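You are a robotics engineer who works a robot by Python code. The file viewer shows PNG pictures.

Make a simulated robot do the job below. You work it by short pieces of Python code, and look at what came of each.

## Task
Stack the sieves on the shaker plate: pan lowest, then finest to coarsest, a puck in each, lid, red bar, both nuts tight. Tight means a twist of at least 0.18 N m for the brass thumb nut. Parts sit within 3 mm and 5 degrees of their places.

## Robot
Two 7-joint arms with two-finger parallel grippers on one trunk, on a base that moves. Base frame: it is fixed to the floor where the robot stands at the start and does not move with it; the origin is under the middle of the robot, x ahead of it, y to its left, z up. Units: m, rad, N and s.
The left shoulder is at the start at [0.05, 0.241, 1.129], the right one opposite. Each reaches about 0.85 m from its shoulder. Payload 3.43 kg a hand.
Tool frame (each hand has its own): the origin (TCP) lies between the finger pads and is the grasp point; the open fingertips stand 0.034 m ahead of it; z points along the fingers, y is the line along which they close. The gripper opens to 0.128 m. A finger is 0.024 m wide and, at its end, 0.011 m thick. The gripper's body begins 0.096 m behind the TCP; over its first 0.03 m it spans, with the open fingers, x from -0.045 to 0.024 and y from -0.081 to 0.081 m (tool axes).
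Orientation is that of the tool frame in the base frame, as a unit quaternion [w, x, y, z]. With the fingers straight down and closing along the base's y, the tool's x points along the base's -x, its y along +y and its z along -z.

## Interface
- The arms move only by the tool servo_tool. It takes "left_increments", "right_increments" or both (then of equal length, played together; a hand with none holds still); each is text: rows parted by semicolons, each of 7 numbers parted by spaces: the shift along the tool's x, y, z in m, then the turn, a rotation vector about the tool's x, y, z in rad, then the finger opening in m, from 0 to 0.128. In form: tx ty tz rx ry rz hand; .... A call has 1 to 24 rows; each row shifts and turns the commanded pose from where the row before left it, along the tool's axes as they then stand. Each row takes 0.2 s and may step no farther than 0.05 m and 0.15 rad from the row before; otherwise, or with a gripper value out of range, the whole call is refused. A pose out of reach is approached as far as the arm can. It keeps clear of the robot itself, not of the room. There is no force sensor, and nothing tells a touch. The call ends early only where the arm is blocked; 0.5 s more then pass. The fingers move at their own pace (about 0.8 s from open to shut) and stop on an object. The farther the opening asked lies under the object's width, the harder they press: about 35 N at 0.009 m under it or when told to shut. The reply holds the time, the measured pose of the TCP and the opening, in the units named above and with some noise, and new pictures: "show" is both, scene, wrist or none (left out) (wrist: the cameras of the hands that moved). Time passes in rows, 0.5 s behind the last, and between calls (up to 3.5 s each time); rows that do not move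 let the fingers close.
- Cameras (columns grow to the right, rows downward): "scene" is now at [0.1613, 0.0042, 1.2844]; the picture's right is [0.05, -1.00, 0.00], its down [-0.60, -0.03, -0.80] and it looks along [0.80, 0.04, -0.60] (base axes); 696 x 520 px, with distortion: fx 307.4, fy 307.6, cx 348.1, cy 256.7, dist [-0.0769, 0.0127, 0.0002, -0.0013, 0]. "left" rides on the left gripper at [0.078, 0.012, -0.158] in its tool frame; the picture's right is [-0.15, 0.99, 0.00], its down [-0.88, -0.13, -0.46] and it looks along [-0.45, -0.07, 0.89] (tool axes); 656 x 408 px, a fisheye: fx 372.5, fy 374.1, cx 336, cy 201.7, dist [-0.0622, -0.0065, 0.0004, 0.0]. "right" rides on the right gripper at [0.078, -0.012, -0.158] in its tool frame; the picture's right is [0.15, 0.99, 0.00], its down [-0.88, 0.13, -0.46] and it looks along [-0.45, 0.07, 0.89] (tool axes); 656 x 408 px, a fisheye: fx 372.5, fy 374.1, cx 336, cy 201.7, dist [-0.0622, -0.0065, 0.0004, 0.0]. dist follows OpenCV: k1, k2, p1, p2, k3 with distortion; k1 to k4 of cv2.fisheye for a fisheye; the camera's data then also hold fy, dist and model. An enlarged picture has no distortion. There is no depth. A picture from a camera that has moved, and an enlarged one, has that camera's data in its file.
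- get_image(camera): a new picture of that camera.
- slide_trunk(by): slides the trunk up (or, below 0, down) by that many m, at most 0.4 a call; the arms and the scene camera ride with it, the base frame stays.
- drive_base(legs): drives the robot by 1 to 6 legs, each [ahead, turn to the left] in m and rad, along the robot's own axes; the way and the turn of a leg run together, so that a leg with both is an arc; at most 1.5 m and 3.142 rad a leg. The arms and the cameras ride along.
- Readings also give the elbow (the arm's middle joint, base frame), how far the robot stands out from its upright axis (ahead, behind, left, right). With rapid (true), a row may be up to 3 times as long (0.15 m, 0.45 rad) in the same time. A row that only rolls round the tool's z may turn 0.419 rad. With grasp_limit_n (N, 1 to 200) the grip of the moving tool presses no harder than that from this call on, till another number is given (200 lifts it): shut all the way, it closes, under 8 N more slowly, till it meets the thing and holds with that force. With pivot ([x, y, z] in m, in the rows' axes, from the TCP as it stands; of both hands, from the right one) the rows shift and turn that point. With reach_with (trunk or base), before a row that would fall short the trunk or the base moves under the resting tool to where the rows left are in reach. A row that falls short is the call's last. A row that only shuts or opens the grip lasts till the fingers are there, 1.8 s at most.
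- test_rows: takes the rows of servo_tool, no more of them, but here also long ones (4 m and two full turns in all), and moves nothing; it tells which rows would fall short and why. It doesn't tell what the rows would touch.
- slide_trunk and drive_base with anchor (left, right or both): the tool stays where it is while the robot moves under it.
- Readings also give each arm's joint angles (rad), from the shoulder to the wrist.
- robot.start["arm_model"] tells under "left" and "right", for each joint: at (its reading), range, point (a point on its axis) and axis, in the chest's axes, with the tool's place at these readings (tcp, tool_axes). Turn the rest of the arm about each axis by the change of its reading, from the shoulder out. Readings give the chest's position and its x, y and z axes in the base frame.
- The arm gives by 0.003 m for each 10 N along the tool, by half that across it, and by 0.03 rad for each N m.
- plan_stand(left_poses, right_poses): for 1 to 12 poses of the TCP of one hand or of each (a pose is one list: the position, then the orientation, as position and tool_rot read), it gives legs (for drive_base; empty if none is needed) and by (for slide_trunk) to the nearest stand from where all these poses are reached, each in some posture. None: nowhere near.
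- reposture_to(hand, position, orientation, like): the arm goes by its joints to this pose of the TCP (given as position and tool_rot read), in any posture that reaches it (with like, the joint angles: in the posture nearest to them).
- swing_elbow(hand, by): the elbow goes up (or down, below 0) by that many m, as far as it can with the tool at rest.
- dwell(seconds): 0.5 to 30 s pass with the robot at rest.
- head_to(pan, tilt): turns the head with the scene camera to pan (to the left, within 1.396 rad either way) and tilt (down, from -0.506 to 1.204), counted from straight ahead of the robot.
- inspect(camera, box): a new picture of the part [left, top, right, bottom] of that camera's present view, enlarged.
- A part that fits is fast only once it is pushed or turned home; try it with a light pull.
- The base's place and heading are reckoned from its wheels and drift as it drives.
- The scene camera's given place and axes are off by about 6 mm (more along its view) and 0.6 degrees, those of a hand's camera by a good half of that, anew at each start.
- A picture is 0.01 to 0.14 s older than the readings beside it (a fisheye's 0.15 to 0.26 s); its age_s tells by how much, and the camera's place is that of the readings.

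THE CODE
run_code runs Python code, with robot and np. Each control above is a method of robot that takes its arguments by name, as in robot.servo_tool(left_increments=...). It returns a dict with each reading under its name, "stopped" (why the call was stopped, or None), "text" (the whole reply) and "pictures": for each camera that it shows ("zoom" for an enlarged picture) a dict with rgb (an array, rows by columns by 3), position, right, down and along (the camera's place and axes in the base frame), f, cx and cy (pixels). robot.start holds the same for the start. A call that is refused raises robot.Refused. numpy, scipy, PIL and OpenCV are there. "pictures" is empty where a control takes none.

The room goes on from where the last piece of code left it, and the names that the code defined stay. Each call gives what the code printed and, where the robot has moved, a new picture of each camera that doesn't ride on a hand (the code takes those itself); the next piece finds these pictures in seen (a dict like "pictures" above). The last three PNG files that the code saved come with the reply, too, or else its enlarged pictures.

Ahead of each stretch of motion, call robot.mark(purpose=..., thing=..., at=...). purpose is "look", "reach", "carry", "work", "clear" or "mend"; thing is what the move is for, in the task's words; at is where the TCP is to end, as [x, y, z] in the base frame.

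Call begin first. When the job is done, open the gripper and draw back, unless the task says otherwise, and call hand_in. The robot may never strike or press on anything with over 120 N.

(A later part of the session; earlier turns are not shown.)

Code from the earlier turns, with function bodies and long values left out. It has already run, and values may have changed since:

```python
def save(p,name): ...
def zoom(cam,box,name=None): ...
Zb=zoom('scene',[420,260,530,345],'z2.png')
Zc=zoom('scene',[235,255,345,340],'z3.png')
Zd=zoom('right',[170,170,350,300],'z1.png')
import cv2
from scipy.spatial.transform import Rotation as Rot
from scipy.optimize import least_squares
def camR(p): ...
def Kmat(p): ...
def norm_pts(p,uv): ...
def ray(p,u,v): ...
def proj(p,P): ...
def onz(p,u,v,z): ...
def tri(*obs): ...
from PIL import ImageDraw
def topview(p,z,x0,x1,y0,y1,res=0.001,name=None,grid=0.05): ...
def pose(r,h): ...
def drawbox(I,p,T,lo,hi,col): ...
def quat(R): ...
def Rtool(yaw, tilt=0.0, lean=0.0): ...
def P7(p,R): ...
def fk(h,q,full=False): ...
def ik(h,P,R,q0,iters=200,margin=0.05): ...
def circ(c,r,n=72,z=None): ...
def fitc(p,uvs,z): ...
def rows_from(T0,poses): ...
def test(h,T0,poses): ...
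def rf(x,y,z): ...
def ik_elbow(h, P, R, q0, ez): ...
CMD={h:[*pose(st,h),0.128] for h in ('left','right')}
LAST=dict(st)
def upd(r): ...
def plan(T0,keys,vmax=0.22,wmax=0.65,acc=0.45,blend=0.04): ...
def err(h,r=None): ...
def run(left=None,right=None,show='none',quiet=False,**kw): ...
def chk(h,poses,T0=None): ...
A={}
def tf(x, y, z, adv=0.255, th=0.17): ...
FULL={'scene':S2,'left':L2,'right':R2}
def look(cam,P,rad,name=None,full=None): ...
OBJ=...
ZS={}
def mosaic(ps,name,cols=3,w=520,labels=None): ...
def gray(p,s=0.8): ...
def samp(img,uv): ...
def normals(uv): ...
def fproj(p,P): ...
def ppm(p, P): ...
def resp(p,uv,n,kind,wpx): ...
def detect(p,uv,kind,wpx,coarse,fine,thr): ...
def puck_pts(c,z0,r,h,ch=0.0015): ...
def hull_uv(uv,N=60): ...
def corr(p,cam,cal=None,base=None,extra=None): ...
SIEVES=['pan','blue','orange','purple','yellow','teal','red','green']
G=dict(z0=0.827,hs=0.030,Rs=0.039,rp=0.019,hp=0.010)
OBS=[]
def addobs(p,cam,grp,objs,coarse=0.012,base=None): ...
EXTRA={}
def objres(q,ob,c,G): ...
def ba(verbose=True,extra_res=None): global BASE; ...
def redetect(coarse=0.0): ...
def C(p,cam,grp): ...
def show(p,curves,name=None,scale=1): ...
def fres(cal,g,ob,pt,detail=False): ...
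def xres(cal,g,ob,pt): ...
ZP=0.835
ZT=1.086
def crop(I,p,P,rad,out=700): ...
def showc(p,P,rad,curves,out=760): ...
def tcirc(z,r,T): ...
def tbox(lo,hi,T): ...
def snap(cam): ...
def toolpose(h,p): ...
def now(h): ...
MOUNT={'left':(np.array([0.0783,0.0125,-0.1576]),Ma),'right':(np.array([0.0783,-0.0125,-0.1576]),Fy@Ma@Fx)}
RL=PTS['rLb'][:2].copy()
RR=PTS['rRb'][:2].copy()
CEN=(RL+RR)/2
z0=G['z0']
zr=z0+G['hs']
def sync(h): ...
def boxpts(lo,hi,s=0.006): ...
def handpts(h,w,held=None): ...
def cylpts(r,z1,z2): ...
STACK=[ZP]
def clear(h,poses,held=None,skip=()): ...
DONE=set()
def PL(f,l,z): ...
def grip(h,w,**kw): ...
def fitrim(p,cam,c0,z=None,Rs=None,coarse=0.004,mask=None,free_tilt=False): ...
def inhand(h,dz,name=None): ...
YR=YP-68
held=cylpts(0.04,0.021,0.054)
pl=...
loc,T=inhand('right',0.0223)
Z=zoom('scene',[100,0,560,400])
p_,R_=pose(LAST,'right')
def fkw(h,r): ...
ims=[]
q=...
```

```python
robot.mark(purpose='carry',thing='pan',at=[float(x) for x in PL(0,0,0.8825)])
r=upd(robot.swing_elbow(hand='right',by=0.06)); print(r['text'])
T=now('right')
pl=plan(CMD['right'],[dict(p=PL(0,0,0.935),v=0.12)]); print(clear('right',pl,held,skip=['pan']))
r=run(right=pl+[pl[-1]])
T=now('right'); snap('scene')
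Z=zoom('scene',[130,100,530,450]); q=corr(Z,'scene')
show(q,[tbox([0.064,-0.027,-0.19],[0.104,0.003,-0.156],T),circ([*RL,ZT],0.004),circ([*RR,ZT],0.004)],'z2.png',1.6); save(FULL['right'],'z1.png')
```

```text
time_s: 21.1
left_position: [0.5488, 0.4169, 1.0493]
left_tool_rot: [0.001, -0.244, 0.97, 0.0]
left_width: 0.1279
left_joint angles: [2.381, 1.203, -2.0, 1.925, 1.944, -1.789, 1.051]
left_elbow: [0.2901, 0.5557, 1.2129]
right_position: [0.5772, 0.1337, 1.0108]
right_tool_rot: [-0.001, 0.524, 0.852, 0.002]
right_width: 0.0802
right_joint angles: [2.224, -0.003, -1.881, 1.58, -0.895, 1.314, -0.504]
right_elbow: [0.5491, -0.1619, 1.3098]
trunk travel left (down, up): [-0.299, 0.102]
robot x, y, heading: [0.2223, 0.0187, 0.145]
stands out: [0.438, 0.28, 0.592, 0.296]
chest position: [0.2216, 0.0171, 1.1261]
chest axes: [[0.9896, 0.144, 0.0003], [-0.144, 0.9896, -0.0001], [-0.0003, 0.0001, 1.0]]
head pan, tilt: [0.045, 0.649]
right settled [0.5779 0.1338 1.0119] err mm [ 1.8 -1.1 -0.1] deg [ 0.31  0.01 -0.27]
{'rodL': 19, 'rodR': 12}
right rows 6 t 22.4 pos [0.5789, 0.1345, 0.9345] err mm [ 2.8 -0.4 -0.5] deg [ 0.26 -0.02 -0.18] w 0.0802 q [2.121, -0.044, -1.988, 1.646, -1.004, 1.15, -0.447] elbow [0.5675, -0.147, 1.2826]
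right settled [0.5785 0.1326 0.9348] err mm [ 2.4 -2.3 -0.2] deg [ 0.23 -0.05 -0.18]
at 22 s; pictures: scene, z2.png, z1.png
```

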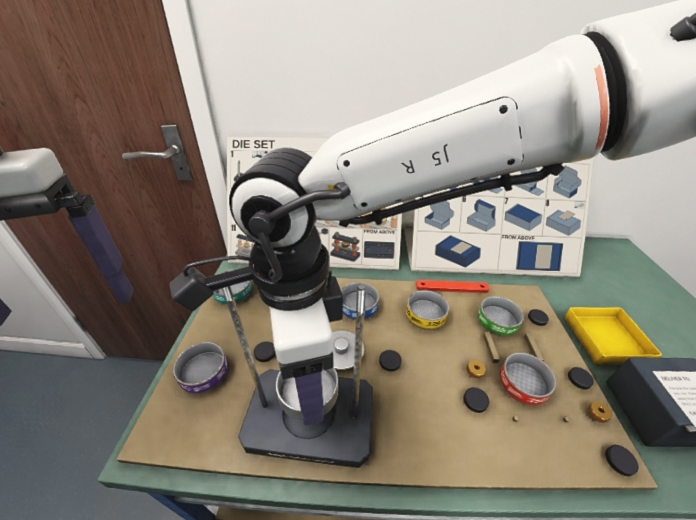

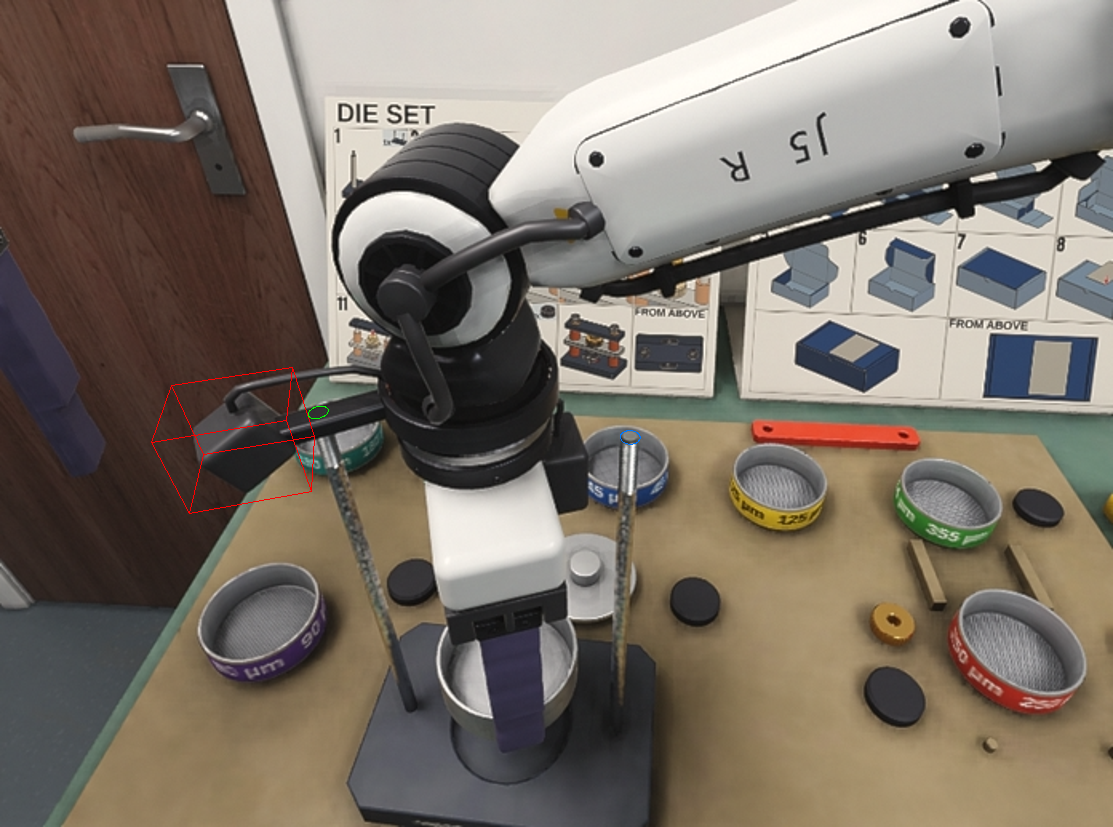

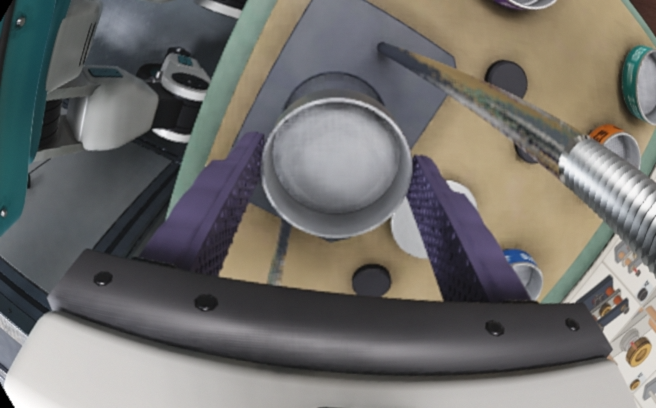

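```python
def localize(cam,objs,pts=(),verbose=True,keep=None):
    """objs: landmark names; returns extra (6) for this camera's present pose"""
    F=FULL[cam]; obs=[]; q0=corr(F,cam)
    for o in objs:
        c=OBJ[o]; sv=o in SIEVES or o.startswith('rim'); P=np.array([c[0],c[1],(zr if sv else z0+0.006) if len(c)==2 else c[2]])
        try: Z=look(cam,P,0.055 if sv else 0.03)
        except Exception as e: print(o,'no view'); continue
        gray(Z); obs.append(dict(p=Z,cam=cam,o=o,P=P))
    ex=np.zeros(6)
    for co in (0.003,0,0):
        for ob in obs:
            q=corr(ob['p'],cam,extra=ex); k=ppm(q,ob['P']); c=OBJ[ob['o']]
            if ob['o'] in SIEVES or ob['o'].startswith('rim'): ob['pts'],ob['n']=detect(ob['p'],fproj(q,circ(ob['P'],G['Rs'],90)[:-1]),'ridge',max(2,0.0013*k),int(co*k),max(3,0.001*k),5)
            else: ob['pts'],ob['n']=detect(ob['p'],hull_uv(fproj(q,puck_pts(c,z0 if len(c)==2 else c[2],G['rp'],G['hp']))),'dark',1.5,int(co*k),max(3,0.001*k),0.12)
        def f(x):
            out=[x/[.0012,.0012,.0012,.001,.001,.001]]
            for ob in obs:
                if len(ob['pts'])<8: continue
                e=objres(corr(ob['p'],cam,extra=x),ob,OBJ[ob['o']],G)/0.6; ob['e']=np.median(np.abs(e))*0.6
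                out.append(np.sign(e)*np.sqrt(np.log1p(e**2))*np.sqrt(8/max(len(e),40)))
            for (p,P,u,v,sg) in pts: out.append((fproj(corr(p,cam,extra=x),P)[0]-[u,v])/sg)
            return np.concatenate(out)
        s=least_squares(f,ex,x_scale=0.001); ex=s.x
    if verbose: print('extra',(ex*1000).round(1),'+-',(np.sqrt(np.diag(np.linalg.inv(s.jac.T@s.jac)))*1000).round(1),[(ob['o'],len(ob['pts']),round(float(ob.get('e',-1)),2)) for ob in obs])
    if keep:
        for ob in obs: ob['grp']=keep; OBS.append(ob)
        EXTRA[keep]=ex
    return ex
def truepose(h,ex):
    F=FULL[h]; T=toolpose(h,F); a=corr(F,h); b=corr(F,h,extra=ex)
    dR=b['_R']@a['_R'].T; return b['position']+dR@(T[0]-a['position']),dR@T[1]
ex=localize('right',['pC','pB','teal','orange','purple'])
Tt=truepose('right',ex); print('true',Tt[0],'err',((Tt[0]-CMD['right'][0])*1000).round(1),np.degrees(Rot.from_matrix(Tt[1]@CMD['right'][1].T).as_rotvec()))
Z=look('right',[*CEN,ZP]+np.array([-0.01,0.035,0]),0.06); q=corr(Z,'right',extra=ex)
show(q,[circ([*CEN,ZP],0.039),circ([*RL,ZP],0.004),circ([*CEN,ZP-0.007],0.0375)],'z1.png',1.5)
loc,T=inhand('right',0.0223)
```

```text
extra [ 0.8  1.8 -5.  -0.1 -1.2  0.1] +- [0.1 0.3 0.2 0.8 0.5 0.5] [('pC', 48, 0.25), ('pB', 39, 0.18), ('teal', 66, 0.55), ('orange', 47, 0.63), ('purple', 56, 0.36)]
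true [0.5786 0.1334 0.94  ] err [ 2.5 -1.5  5. ] [ 0.1882 -0.007  -0.2179]
right settled [0.5785 0.1326 0.9348] err mm [ 2.4 -2.3 -0.2] deg [ 0.23 -0.05 -0.18]
rim in tool mm [-1.1 -0.1 23. ] with z fixed [-0.9 -0.2 22.3] 118 0.07 world [0.5789 0.1317 0.9118]
at 22 s; pictures: z1.png
```

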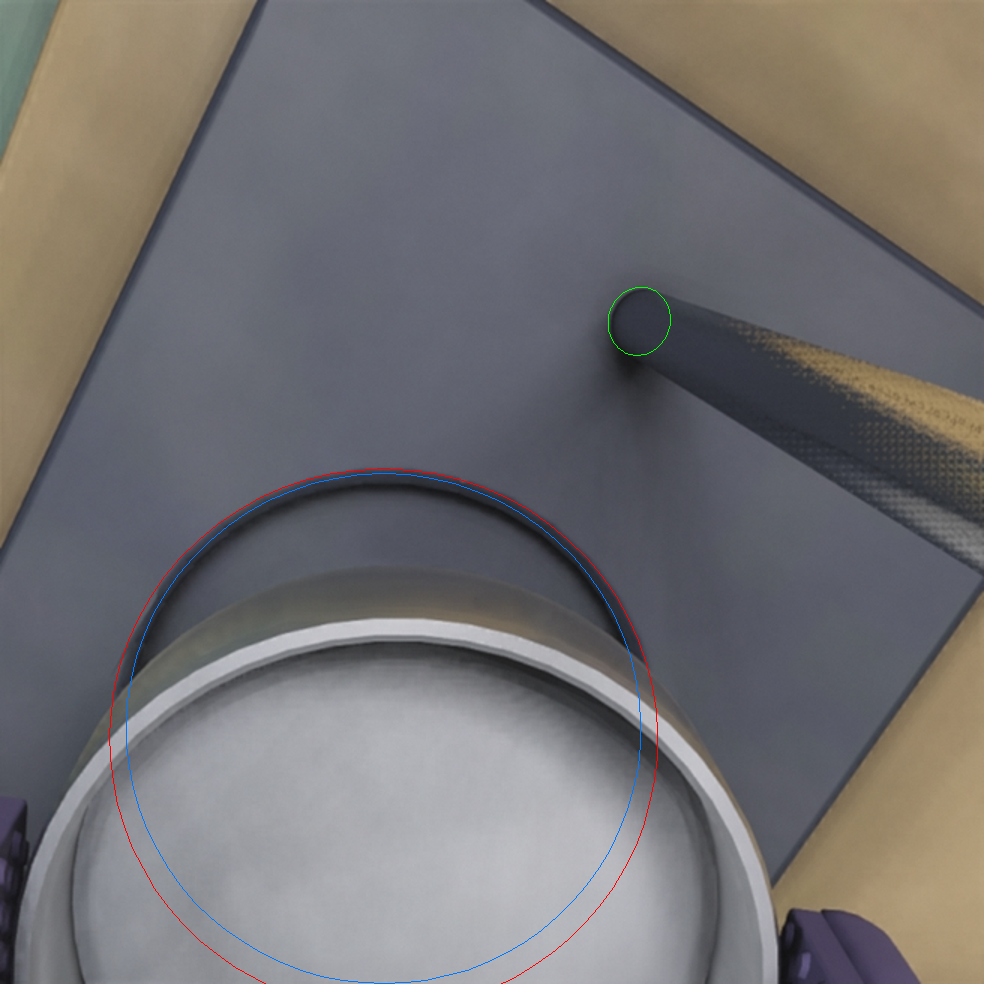

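```python
def ease(pl,T0):
    """split the last step so that the hand comes to rest gently"""
    a=pl[-2] if len(pl)>1 else T0; b=pl[-1]
    mid=(a[0]+(b[0]-a[0])*0.93, a[1]@Rot.from_rotvec(0.93*Rot.from_matrix(a[1].T@b[1]).as_rotvec()).as_matrix(), b[2])
    if np.linalg.norm(b[0]-a[0])<0.0015: return pl
    return pl[:-1]+[mid,b]
def go(h,keys,held=None,skip=(),check=True,doit=True,**kw):
    pl=ease(plan(CMD[h],keys,**kw),CMD[h])
    if check: print(h,len(pl),'rows; clear',clear(h,pl,held,skip))
    return run(**{h:pl}) if doit else pl
CMD['right'][0]=np.r_[Tt[0][:2],0.9348]; CMD['right'][1]=Tt[1]
RP=Rtool(YR)
def tcp_for(c,R,loc): return np.array(c)-R@loc
tgt=tcp_for([*CEN,ZP+0.026+0.010],RP,loc); print(tgt)
r=go('right',[dict(p=tgt+[0,0,0.015],R=RP,v=0.08),dict(p=tgt,v=0.05)],held,['pan'])
T=now('right'); snap('scene')
ex=localize('right',['pC','pB','pA','orange','purple'])
Tt=truepose('right',ex); print('true',Tt[0],'err',((Tt[0]-CMD['right'][0])*1000).round(1),np.degrees(Rot.from_matrix(Tt[1]@CMD['right'][1].T).as_rotvec()))
Z=zoom('scene',[170,200,450,480]); save(Z,'z2.png')
Z=look('right',[*CEN,ZP]+np.array([-0.0,0.02,0]),0.075); q=corr(Z,'right',extra=ex)
show(q,[circ([*CEN,ZP],0.039),circ([*RL,ZP],0.004),circ([*CEN,ZP+0.036],G['Rs'])],'z1.png',1.3); save(FULL['right'],'z3.png')
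```

```text
[0.5757 0.1359 0.894 ]
right 5 rows; clear {'rodL': 12, 'rodR': 10, 'stack': 5}
right rows 5 t 23.7 pos [0.5755, 0.1375, 0.895] err mm [-0.2  1.6  1. ] deg [ 0.26 -0.02 -0.18] w 0.0802 q [2.058, -0.079, -2.042, 1.655, -1.065, 1.075, -0.408] elbow [0.5716, -0.135, 1.2648]
right settled [0.5762 0.135  0.8941] err mm [ 0.6 -0.9  0.2] deg [ 0.34 -0.01 -0.24]
extra [ 0.1  0.1 -1.4 -0.7  0.7 -0.4] +- [0.2 0.3 0.2 0.8 0.8 0.7] [('pC', 1, 3.14), ('pB', 48, 0.14), ('pA', 26, 1.27), ('orange', 38, 1.13), ('purple', 60, 0.44)]
true [0.5762 0.1356 0.8955] err [ 0.5 -0.4  1.5] [ 0.3177 -0.0518 -0.1999]
at 24 s; pictures: scene, z2.png, z1.png, z3.png
```

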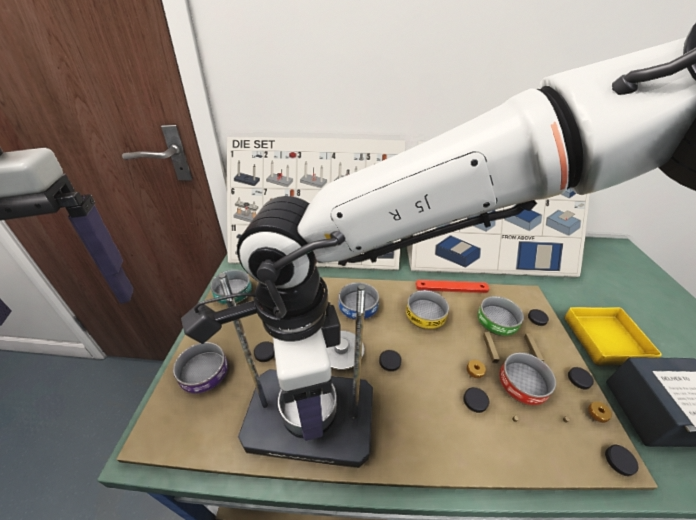

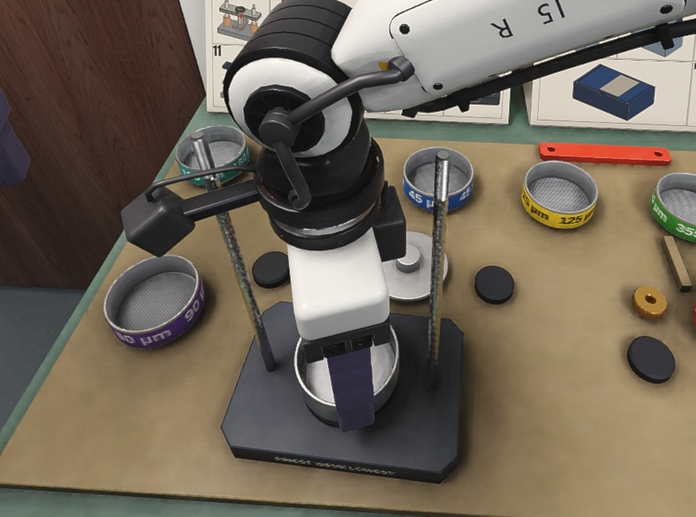

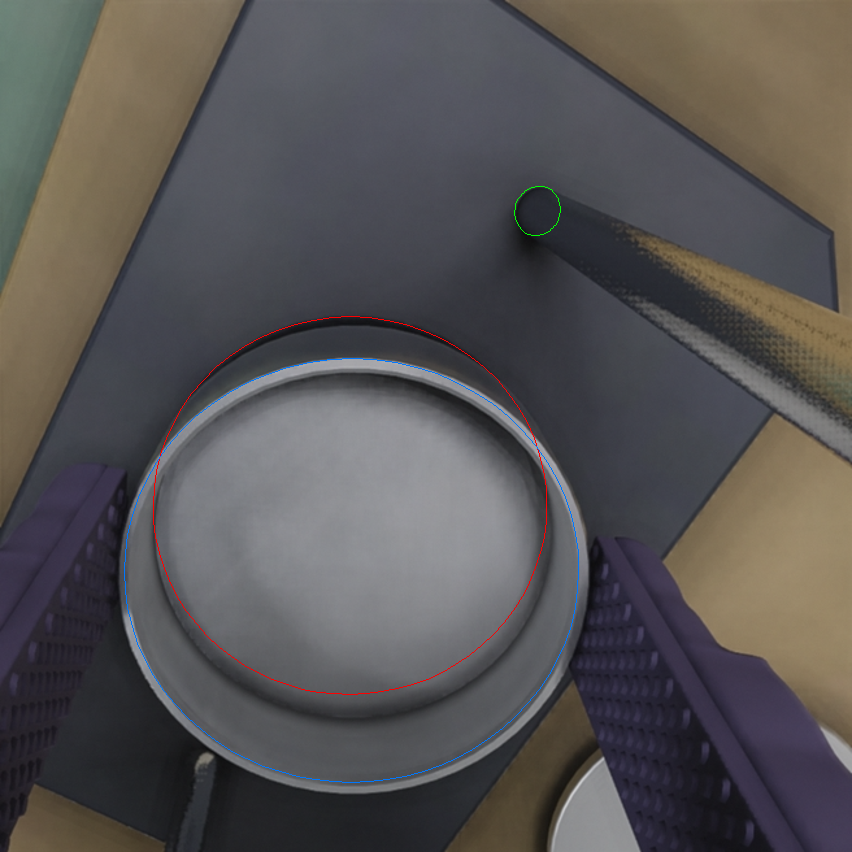

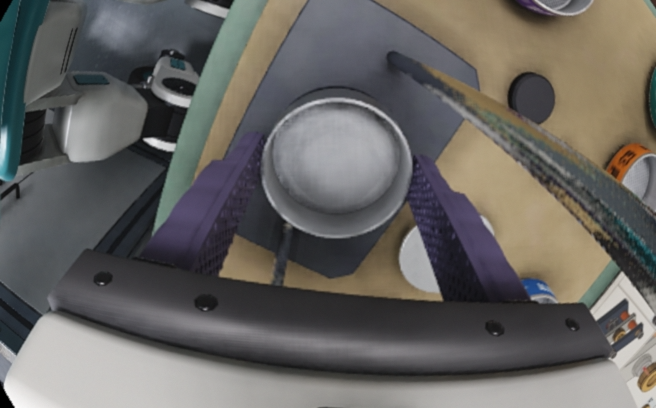

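```python
r=go('right',[dict(p=CMD['right'][0]+[-0.0005,0.0003,-0.011],v=0.03)],held,['pan'])
loc2,T=inhand('right',0.0223,'z1.png')
ex=localize('right',['pB','purple'],pts=[])
Tt=truepose('right',ex); print('true',Tt[0],'pan rim',Tt[0]+Tt[1]@loc2)
snap('scene'); Z=look('scene',[*CEN,0.85],0.075); show(corr(Z,'scene'),[circ([*CEN,ZP+0.026],0.04),circ([*CEN,ZP],0.04)],'z2.png',1.3)
```

```text
right 4 rows; clear {'rodL': 13, 'rodR': 13, 'stack': -2}
right rows 4 t 24.6 pos [0.5741, 0.1368, 0.8845] err mm [-1.1  0.6  1.5] deg [-0.06 -0.1  -0.03] w 0.0802 q [2.04, -0.093, -2.058, 1.651, -1.08, 1.061, -0.403] elbow [0.5746, -0.1297, 1.2594]
right settled [0.5751 0.1365 0.8832] err mm [-0.1  0.2  0.2] deg [ 0.05 -0.13  0.02]
rim in tool mm [-1.1 -0.1 22.7] with z fixed [-1.  -0.2 22.3] 116 0.06 world [0.5755 0.1355 0.8605]
extra [-0.2  1.1 -1.9 -0.4  0.1 -0.2] +- [0.2 0.2 0.3 0.8 0.8 0.9] [('pB', 59, 0.28), ('purple', 64, 0.44)]
true [0.575  0.1362 0.8854] pan rim [0.5755 0.1352 0.8627]
at 25 s; pictures: scene, z1.png, z2.png
```

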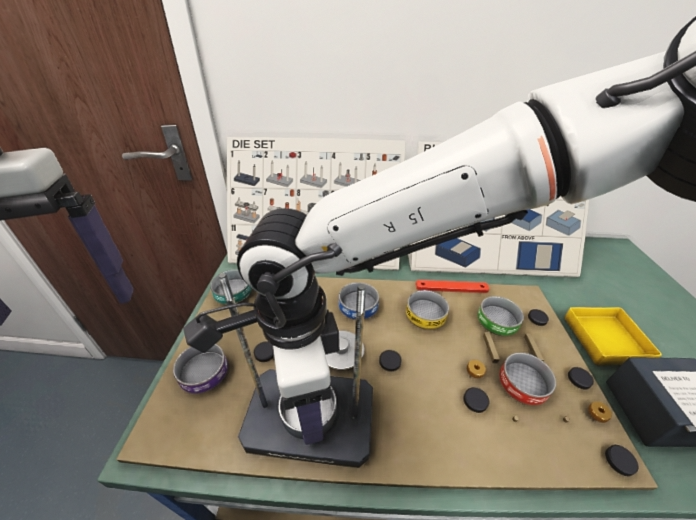

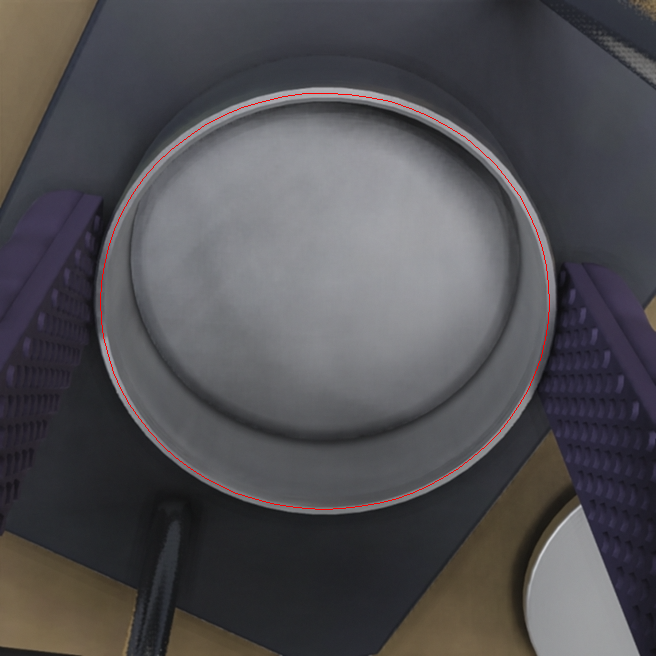

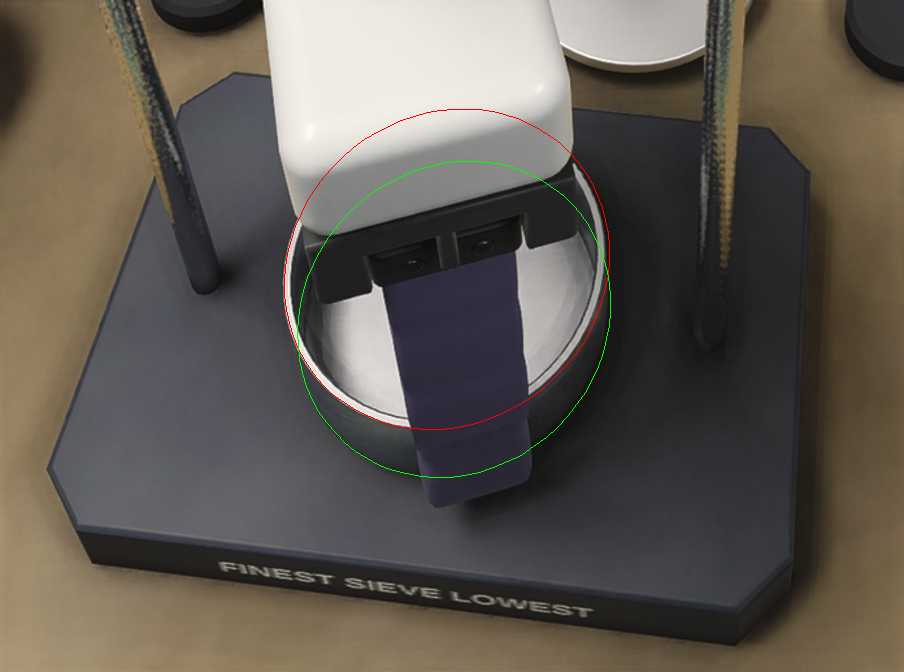

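```python
DONE.add('pan'); STACK[0]=ZP+0.026
robot.mark(purpose='clear',thing='pan',at=[float(x) for x in PL(0,0,1.01)])
r=grip('right',0.10)
tgt=np.r_[OBJ['blue'],0.866]
keys=[dict(p=PL(0,0,1.035),b=0.03),dict(p=PL(0.13,-0.01,1.025),b=0.05),dict(p=tgt+[0,0,0.07],b=0.04),dict(p=tgt,v=0.1)]
pl=go('right',keys,doit=False); print(chk('right',pl))
```

```text
right rows 1 t 25.1 pos [0.5747, 0.1371, 0.8854] err mm [-0.5  0.9  2.4] deg [-0.06 -0.1  -0.03] w 0.1 q [2.042, -0.093, -2.056, 1.653, -1.08, 1.063, -0.403] elbow [0.5737, -0.1307, 1.2599]
right 16 rows; clear {'rodL': 13, 'rodR': 13, 'stack': 10, 'blue': 10, 'lid': 23}
every row is in reach
at 25 s; pictures: scene
```

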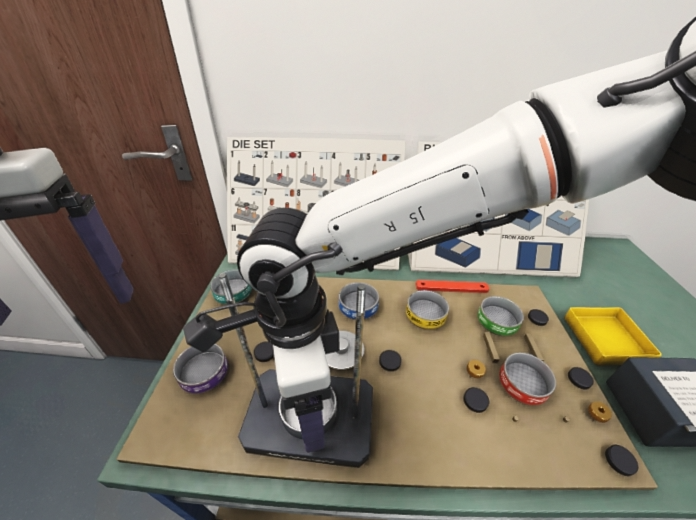

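```python
robot.mark(purpose='reach',thing='45 µm sieve',at=[float(x) for x in tgt])
r=run(right=pl)
loc,T=inhand('right',0.0223,'z1.png'); snap('scene')
Z=look('scene',[*CEN,0.85],0.06); c,n,e,pts=fitrim(Z,'scene',[*CEN,0.861]); print('pan rim scene',c,n,e, fitrim(Z,'scene',[*CEN,0.861],z=0.861)[0],CEN); show(corr(Z,'scene'),[circ([*CEN,ZP+0.026],0.04),circ([*CEN,ZP],0.04)],'z2.png',1.3)
```

```text
right rows 16 t 28.6 pos [0.8144, 0.1039, 0.8684] err mm [0.4 1.7 2.4] deg [-0.06 -0.1  -0.03] w 0.1 q [1.66, -0.195, -2.068, 0.518, -1.079, 1.401, -1.248] elbow [0.5914, -0.0966, 1.1452]
right settled [0.8137 0.1032 0.8675] err mm [-0.3  0.9  1.5] deg [-0.01 -0.    0.09]
rim in tool mm [-0.6 -0.3 24.1] with z fixed [ 0.6 -0.3 22.3] 120 0.06 world [0.8137 0.1025 0.8435]
pan rim scene [0.5752 0.1352 0.861 ] 120 0.041097028153455076 [0.5752 0.1352 0.861 ] [0.5761 0.1349]
at 29 s; pictures: scene, z1.png, z2.png
```

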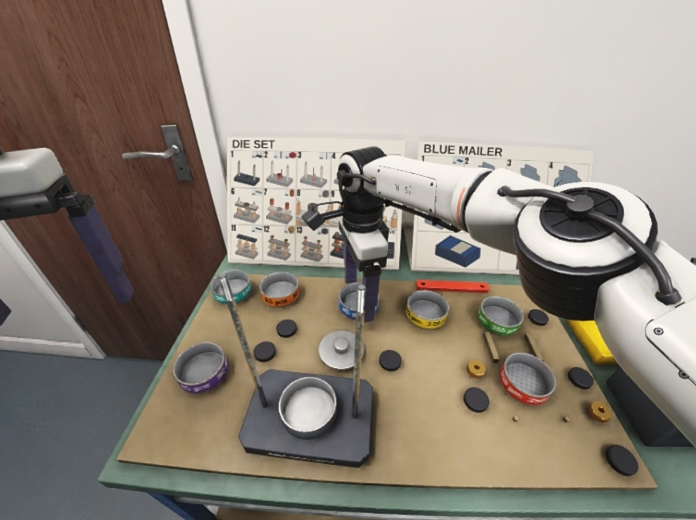

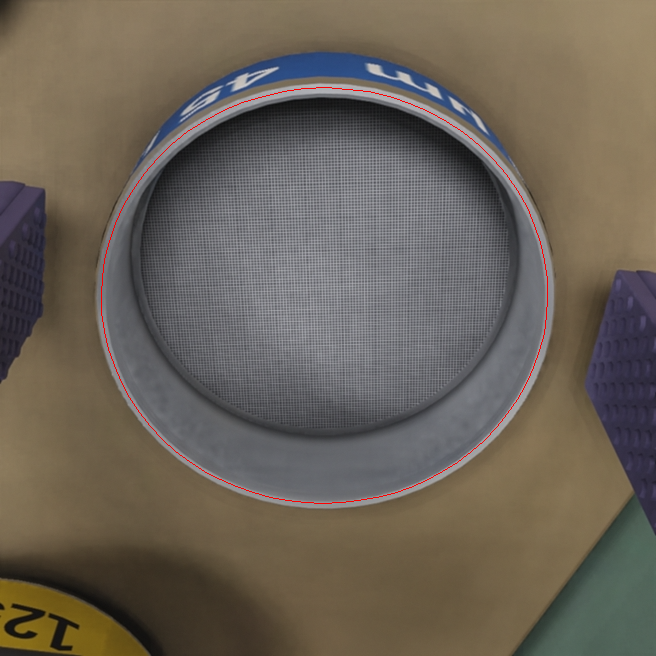

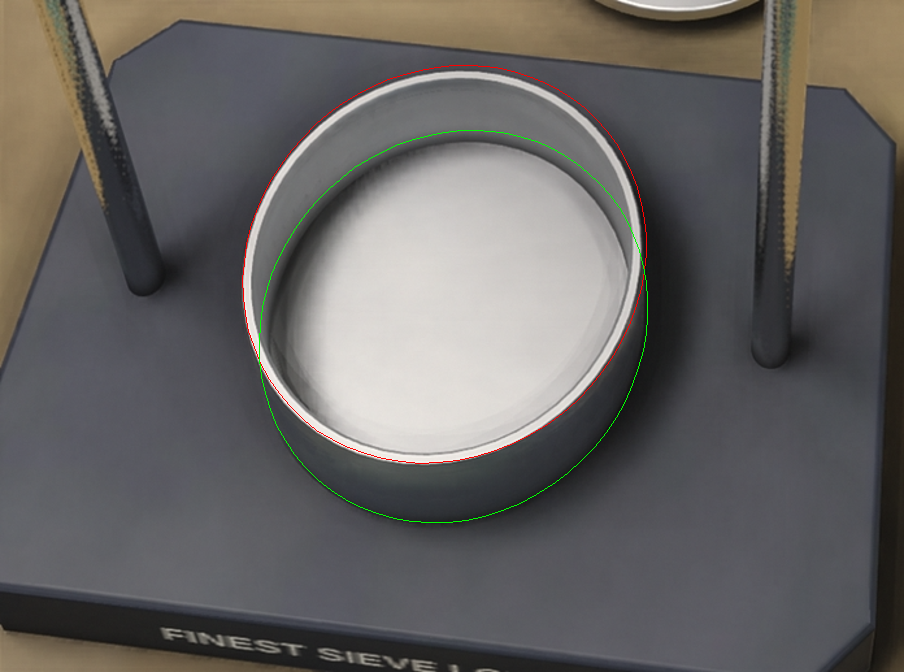

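```python
def resync(h,T=None,gain=0.8):
    T=T or toolpose(h,snap(h)); m=(T[0]+np.array(LAST[h+'_position']))/2; CMD[h][0]=CMD[h][0]+gain*(m-CMD[h][0])
def measure(h,zlow,dz=0.0228,name='z1.png',hover=0.03):
    loc,T=inhand(h,dz); ch=T[0]+T[1]@loc
    Z=look(h,(ch+[*CEN,zlow])/2,0.06); q=corr(Z,h); gray(Z)
    Hh=cv2.convexHull(fproj(q,np.vstack([circ(ch,0.0408),circ(ch-[0,0,0.026],0.0408)])).astype(np.float32))
    mask=lambda pts:np.array([cv2.pointPolygonTest(Hh,(float(u),float(v)),True)<-3 for u,v in pts],bool)
    Rs=G['Rs']; c=np.array([*CEN,zlow]); k=ppm(q,c); best=None
    for dx in np.arange(-0.004,0.0041,0.0005):
        for dy in np.arange(-0.004,0.0041,0.0005):
            uv=fproj(q,circ(c+[dx,dy,0],Rs,90)[:-1]); n=normals(uv); m=mask(uv)
            sc=np.clip(np.nan_to_num(resp(Z,uv[m],n[m],'ridge',0.0013*k)),-5,25).sum()
            if best is None or sc>best[0]: best=(sc,c+[dx,dy,0])
    c=best[1]
    for it in range(2):
        uv=fproj(q,circ(c,Rs,240)[:-1]); pts,n=detect(Z,uv,'ridge',0.0013*k,0,0.0008*k,3); m=mask(pts); pts,n=pts[m],n[m]
        s=least_squares(lambda x:((n@fproj(q,circ([x[0],x[1],zlow],Rs,360)).T).max(1)-np.sum(n*pts,1))/k*1000,c[:2],loss='cauchy',f_scale=0.12,x_scale=0.001); c=np.r_[s.x,zlow]
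    I=show(q,[circ(ch,Rs)]); d=ImageDraw.Draw(I)
    for u,v in pts: d.ellipse([u-1,v-1,u+1,v+1],fill=(0,255,0))
    I.save(name); dl=c[:2]-ch[:2]
    print('lower rim',c,len(pts),round(float(np.median(np.abs(s.fun))),2),'held',ch,'delta mm',(dl*1000).round(1))
    return loc,dl,T
resync('right',T)
robot.mark(purpose='reach',thing='45 µm sieve',at=[float(x) for x in CMD['right'][0]])
r=grip('right',0.074); DONE.add('blue')
loc=np.array([-0.0007,0,0.0235]); held=cylpts(0.04,0.0235,0.0555)
seat=tcp_for([*CEN,STACK[0]+0.026],RP,loc)
robot.mark(purpose='carry',thing='45 µm sieve',at=[float(x) for x in seat])
p=CMD['right'][0]
r=go('right',[dict(p=p+[0,0,0.07],b=0.04),dict(p=PL(0.13,-0.005,1.025),b=0.05),dict(p=np.r_[seat[:2],1.03],b=0.03),dict(p=seat+[0,0,0.03],v=0.12)],held)
loc,dl,T=measure('right',STACK[0])
```

```text
right rows 1 t 29.4 pos [0.8144, 0.1039, 0.8683] err mm [0.4 0.6 0.7] deg [-0.06 -0.1  -0.03] w 0.0793 q [1.66, -0.195, -2.068, 0.518, -1.077, 1.401, -1.248] elbow [0.5914, -0.0966, 1.1452]
right 15 rows; clear {'rodL': 21, 'rodR': 13, 'stack': 24, 'lid': 30}
right rows 15 t 32.7 pos [0.5753, 0.1364, 0.9395] err mm [-0.5  0.8 -1. ] deg [-0.12 -0.2  -0.03] w 0.0793 q [2.117, -0.047, -1.967, 1.639, -1.009, 1.175, -0.44] elbow [0.5644, -0.145, 1.2828]
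right settled [0.5751 0.1357 0.9411] err mm [-0.7  0.1  0.6] deg [-0.12 -0.08 -0.03]
rim in tool mm [-0.3 -0.1 23.2] with z fixed [-0.2 -0.1 22.8] 114 0.06 world [0.5752 0.1353 0.9179]
lower rim [0.5748 0.135  0.861 ] 58 0.04 held [0.5752 0.1353 0.9179] delta mm [-0.4 -0.3]
at 33 s; pictures: scene, z1.png
```

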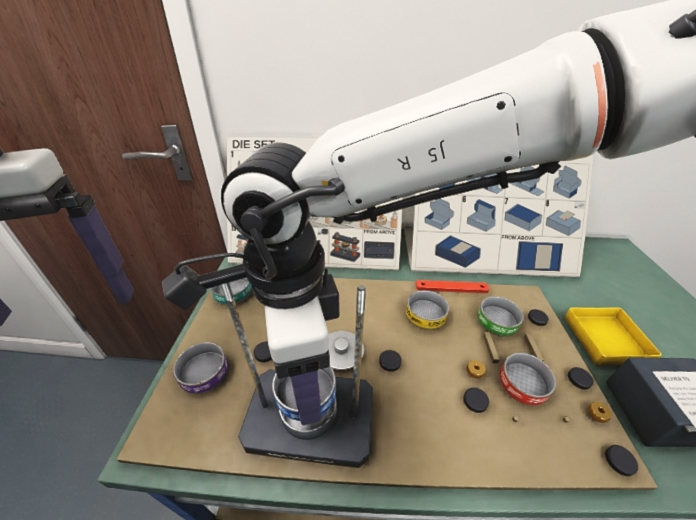

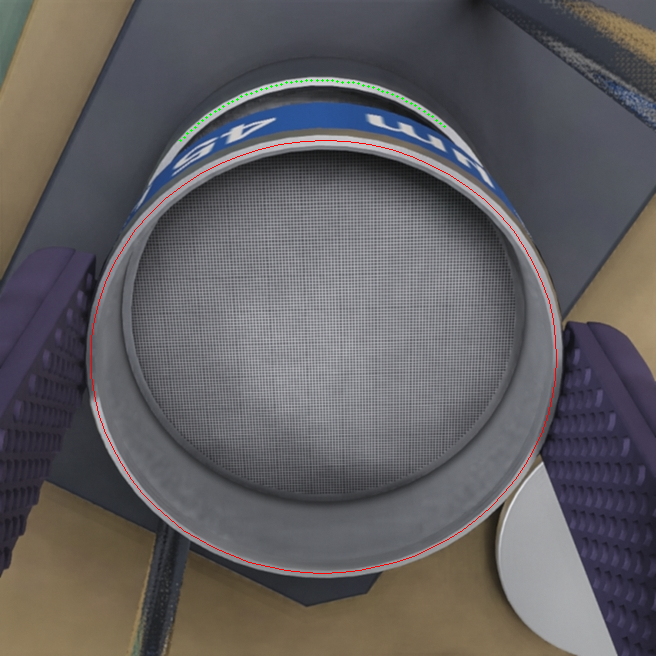

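```python
def seat_it(h,loc,dl,T,ztop,press=0.0008,bias=(0,0)):
    zm=(T[0][2]+LAST[h+'_position'][2]+CMD[h][0][2])/3
    dz=(ztop+loc[2]-press)-zm; p=CMD[h][0]+np.r_[dl+bias,0]
    r=go(h,[dict(p=p+[0,0,dz+0.012],v=0.08,b=0.003),dict(p=p+[0,0,dz],v=0.035)],check=False)
    l2,T2=inhand(h,loc[2]); print('shift in hand mm',((l2-loc)*1000).round(1),'expected rim z',ztop)
    snap('scene'); Z=look('scene',[*CEN,ztop-0.02],0.07); show(corr(Z,'scene'),[circ([*CEN,ztop],0.04)[15:58],circ([*CEN,ztop-0.026],0.04)[15:58]],'z2.png',1.3)
    return l2,T2
l2,T=seat_it('right',loc,dl,T,STACK[0]+0.026,bias=(0.0003,0))
```

```text
right rows 5 t 33.9 pos [0.5742, 0.1363, 0.9076] err mm [-1.5  1.  -1.9] deg [-0.12 -0.2   0.07] w 0.0793 q [2.084, -0.075, -2.025, 1.651, -1.038, 1.103, -0.424] elbow [0.5699, -0.1359, 1.2716]
right settled [0.575  0.1355 0.9092] err mm [-0.7  0.2 -0.3] deg [-0.11 -0.11  0.02]
rim in tool mm [-0.3 -0.1 23.2] with z fixed [-0.3 -0.1 23.2] 114 0.07 world [0.5751 0.1351 0.886 ]
shift in hand mm [-0.  0.  0.] expected rim z 0.887
at 34 s; pictures: scene, z2.png
```

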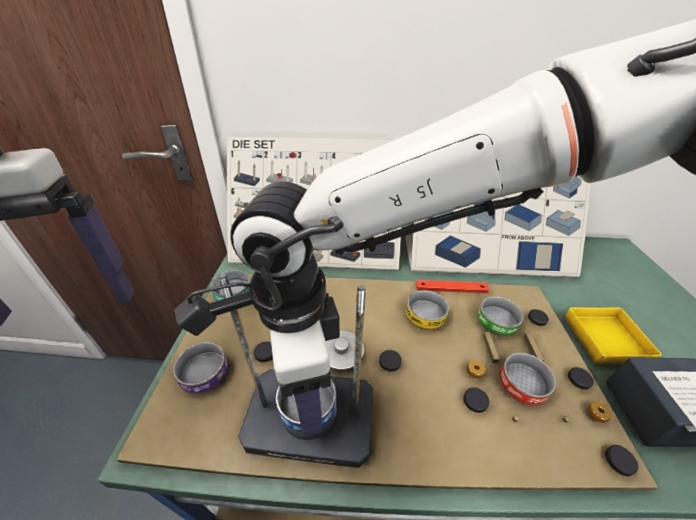

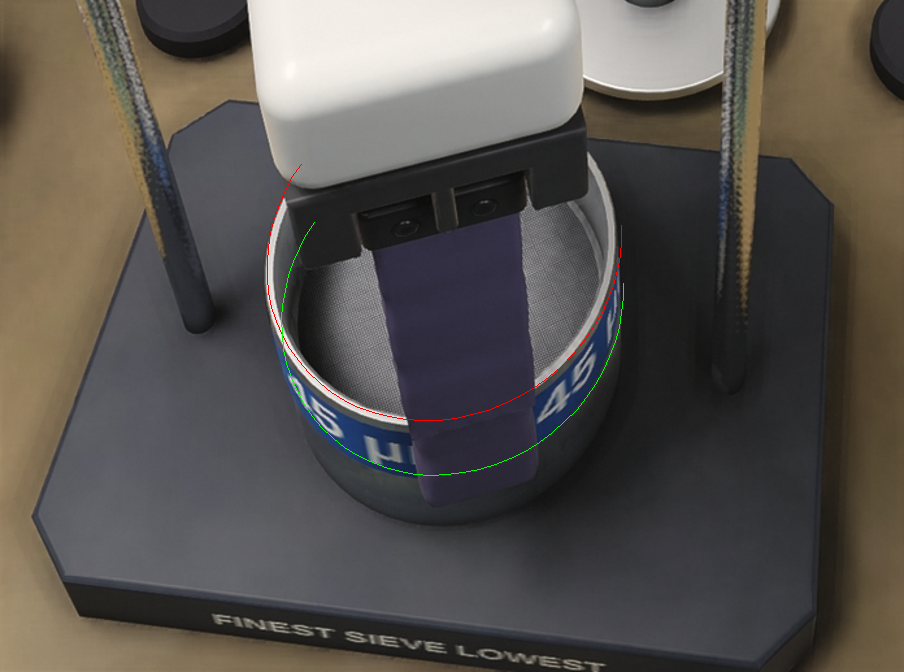

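```python
ims=[]
specs=[('s5','scene','s2',[0.70,-0.114,0.82],0.022),('r2','right','r2',[0.70,-0.114,0.82],0.022),('s6','scene','s2',[0.655,-0.303,0.82],0.024)]
def tri2(*obs): return tri(*[(C(p,c,g),u,v) for p,c,g,u,v in obs])
sc=696/520; sr=656/450
print('n1',tri2((ZS['s5'],'scene','s2',(660-520)*sc,(515-386)*sc),(ZS['r2'],'right','r2',(752-450)*sr,243*sr),(A['d'],'scene','s1',373,344)))
print('n2',tri2((ZS['s6'],'scene','s2',(1309-1040)*sc,(496-386)*sc),(Zd,'right','r0',111,348),(Zb,'scene','s1',474,159)))
print('knob',tri2((ZS['s3'],'scene','s2',(1187-1040)*sc,236*sc),(Zc,'scene','s1',470,57),(ZS['l3'],'left','l2',(776-450)*sr,(1092-900)*sr),(ZS['r4'],'right','r2',88*sr,(613-450)*sr)))
print('barL',tri2((ZS['s4'],'scene','s2',121*sc,(531-386)*sc),(A['d'],'scene','s1',144,89),(ZS['l3'],'left','l2',(641-450)*sr,(1227-900)*sr)))
print('barR',tri2((ZS['s4'],'scene','s2',286*sc,(539-386)*sc),(A['d'],'scene','s1',403,78),(ZS['l3'],'left','l2',(487-450)*sr,(1204-900)*sr)))
```

```text
n1 (array([ 0.7016, -0.1169,  0.8281]), [0.0002, 0.0003, 0.0002])
n2 (array([ 0.6563, -0.3036,  0.8277]), [0.0002, 0.0003, 0.0003])
knob (array([0.6993, 0.1134, 0.8375]), [0.0003, 0.0005, 0.0008, 0.0008])
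barL (array([ 0.9006, -0.0277,  0.822 ]), [0.0001, 0.0007, 0.0007])
barR (array([ 0.9187, -0.1585,  0.8223]), [0.0008, 0.0006, 0.0003])
at 34 s; pictures: none, as the robot has not moved
```

```python
OBJ['n1']=np.array([0.7016,-0.1169]); OBJ['n2']=np.array([0.6563,-0.3036]); OBJ['lid']=np.array([0.6993,0.1134])
BL=np.array([0.9006,-0.0277]); BR=np.array([0.9187,-0.1585]); print(np.linalg.norm(BL-BR),np.degrees(np.arctan2(*(BL-BR)[::-1]))-90)
c=OBJ['n1']
cv=lambda c:[circ([*c,0.828],0.0145),circ([*c,0.828],0.0045),circ([*c,0.8265],0.016)[20:55],circ([*c,0.816],0.016)[20:55]]
i1=showc(C(A['d'],'scene','s1'),[*c,0.82],0.025,cv(c))
Zn=look('scene',[*OBJ['n2'],0.82],0.03); i2=showc(corr(Zn,'scene'),[*OBJ['n2'],0.82],0.024,cv(OBJ['n2']))
i5=showc(C(Zb,'scene','s1'),[*OBJ['n2'],0.82],0.024,cv(OBJ['n2']))
c=OBJ['lid']; cl=[circ([*c,0.8375],0.011),circ([*c,0.8215],0.012),circ([*c,0.8215],0.040),circ([*c,0.8187],0.040)[20:55],circ([*c,z0],0.036)[20:55]]
i3=showc(C(Zc,'scene','s1'),[*c,0.82],0.048,cl)
i4=showc(C(ZS['l3'],'left','l2'),[*c,0.82],0.055,cl)
u=(BL-BR)/np.linalg.norm(BL-BR); v=np.array([u[1],-u[0]]); m=(BL+BR)/2
def rect(z,a=0.079,b=0.012): return np.array([[*(m+i*a*u+j*b*v),z] for i,j in ((1,1),(1,-1),(-1,-1),(-1,1),(1,1))])
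i6=showc(C(ZS['s4'],'scene','s2'),[*m,0.82],0.1,[rect(0.8225),rect(z0),circ([*BL,0.8225],0.005),circ([*BR,0.8225],0.005)])
mosaic([i1,i5,i2,i3,i4,i6],'z1.png',cols=2,w=720)
```

```text
0.13204639336233306 7.878510637163686
at 34 s; pictures: z1.png
```

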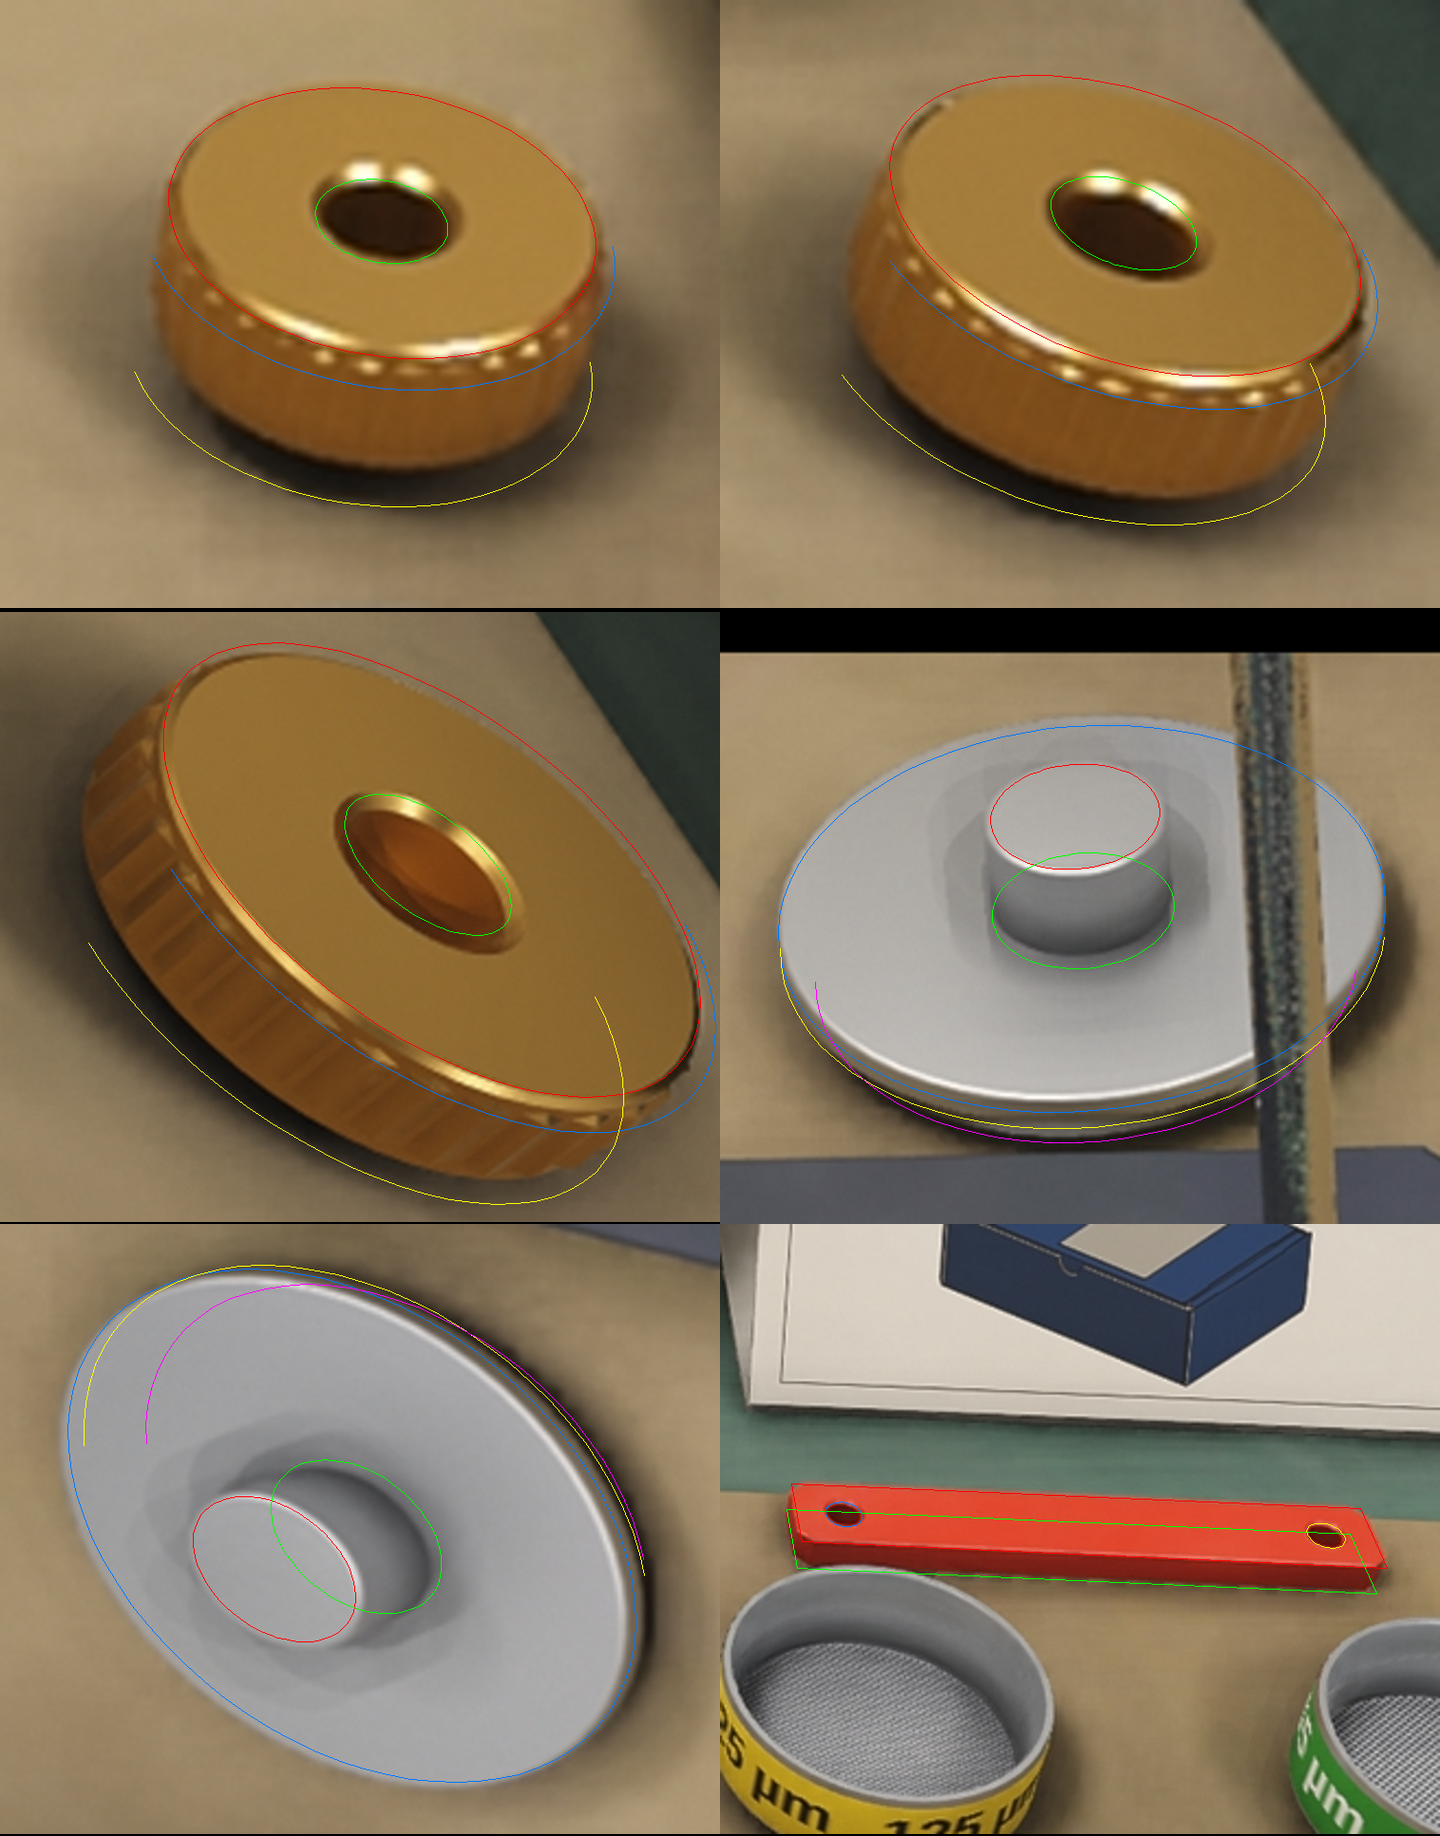

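```python
q=C(ZS['r2'],'right','r2')
SMALL=[onz(q,(u-450)*sr,v*sr,z0+0.008)[:2] for u,v in ((490,40),(682,59))]
for a,b in (((481,255),(478,355)),((653,270),(641,368))):
    A_,B_=[onz(q,(u-450)*sr,v*sr,z0+0.009)[:2] for u,v in (a,b)]; SMALL+=list(np.linspace(A_,B_,7))
print(np.array(SMALL)[[0,1,2,8,9,15]])
_clear=clear
def clear(h,poses,held=None,skip=()):
    out=_clear(h,poses,held,skip); m=9
    for (p,R,w) in poses:
        if p[2]>0.90: continue
        X=handpts(h,w,held)@R.T+p
        for c in SMALL:
            a=np.linalg.norm(X[:,:2]-c,axis=1)-0.005; b=X[:,2]-(z0+0.01); m=min(m,np.hypot(np.maximum(a,0),np.maximum(b,0)).min())
    if m<0.03: out['pegs']=round(m*1000)
    return out
ZPK=z0+0.004+0.034
STACK[0]+=0.026
robot.mark(purpose='clear',thing='45 µm sieve',at=[float(x) for x in PL(0,0,1.03)])
resync('right',T,0.5); r=grip('right',0.10)
tgt=np.r_[OBJ['pD'],ZPK]
keys=[dict(p=PL(0,0,1.04),b=0.03),dict(p=PL(0.115,-0.01,1.025),b=0.05),dict(p=PL(0.115,-0.15,1.015),R=Rtool(-45),w=0.054,b=0.06),dict(p=tgt+[0,0,0.06],R=Rtool(-20),b=0.04),dict(p=tgt,v=0.1)]
pl=go('right',keys,doit=False); print(chk('right',pl))
sync('left')
tl=np.r_[OBJ['pB'],ZPK]
pl2=go('left',[dict(p=tl+[0,0.02,0.075],R=Rtool(55),w=0.054,b=0.04),dict(p=tl+[0,0,0.03],b=0.015),dict(p=tl,v=0.08)],doit=False); print(chk('left',pl2))
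```

```text
[[ 0.6375 -0.2492]
 [ 0.6271 -0.1697]
 [ 0.7395 -0.2352]
 [ 0.7959 -0.227 ]
 [ 0.7291 -0.1558]
 [ 0.7853 -0.1473]]
right rows 1 t 34.6 pos [0.5741, 0.1364, 0.9075] err mm [-1.   0.8 -1.5] deg [-0.12 -0.2   0.07] w 0.1001 q [2.084, -0.075, -2.025, 1.651, -1.038, 1.103, -0.424] elbow [0.5699, -0.1359, 1.2716]
right 18 rows; clear {'rodL': 13, 'rodR': 13, 'stack': 9, 'red': 20, 'pD': 8, 'n1': 23, 'pegs': 15}
every row is in reach
left settled [0.549  0.4177 1.0498] err mm [-0.1  1.   0.3] deg [-0.04  0.01  0.15]
left 12 rows; clear {'rodL': 4, 'purple': 16, 'pA': -1, 'pB': 8}
every row is in reach
at 35 s; pictures: scene
```

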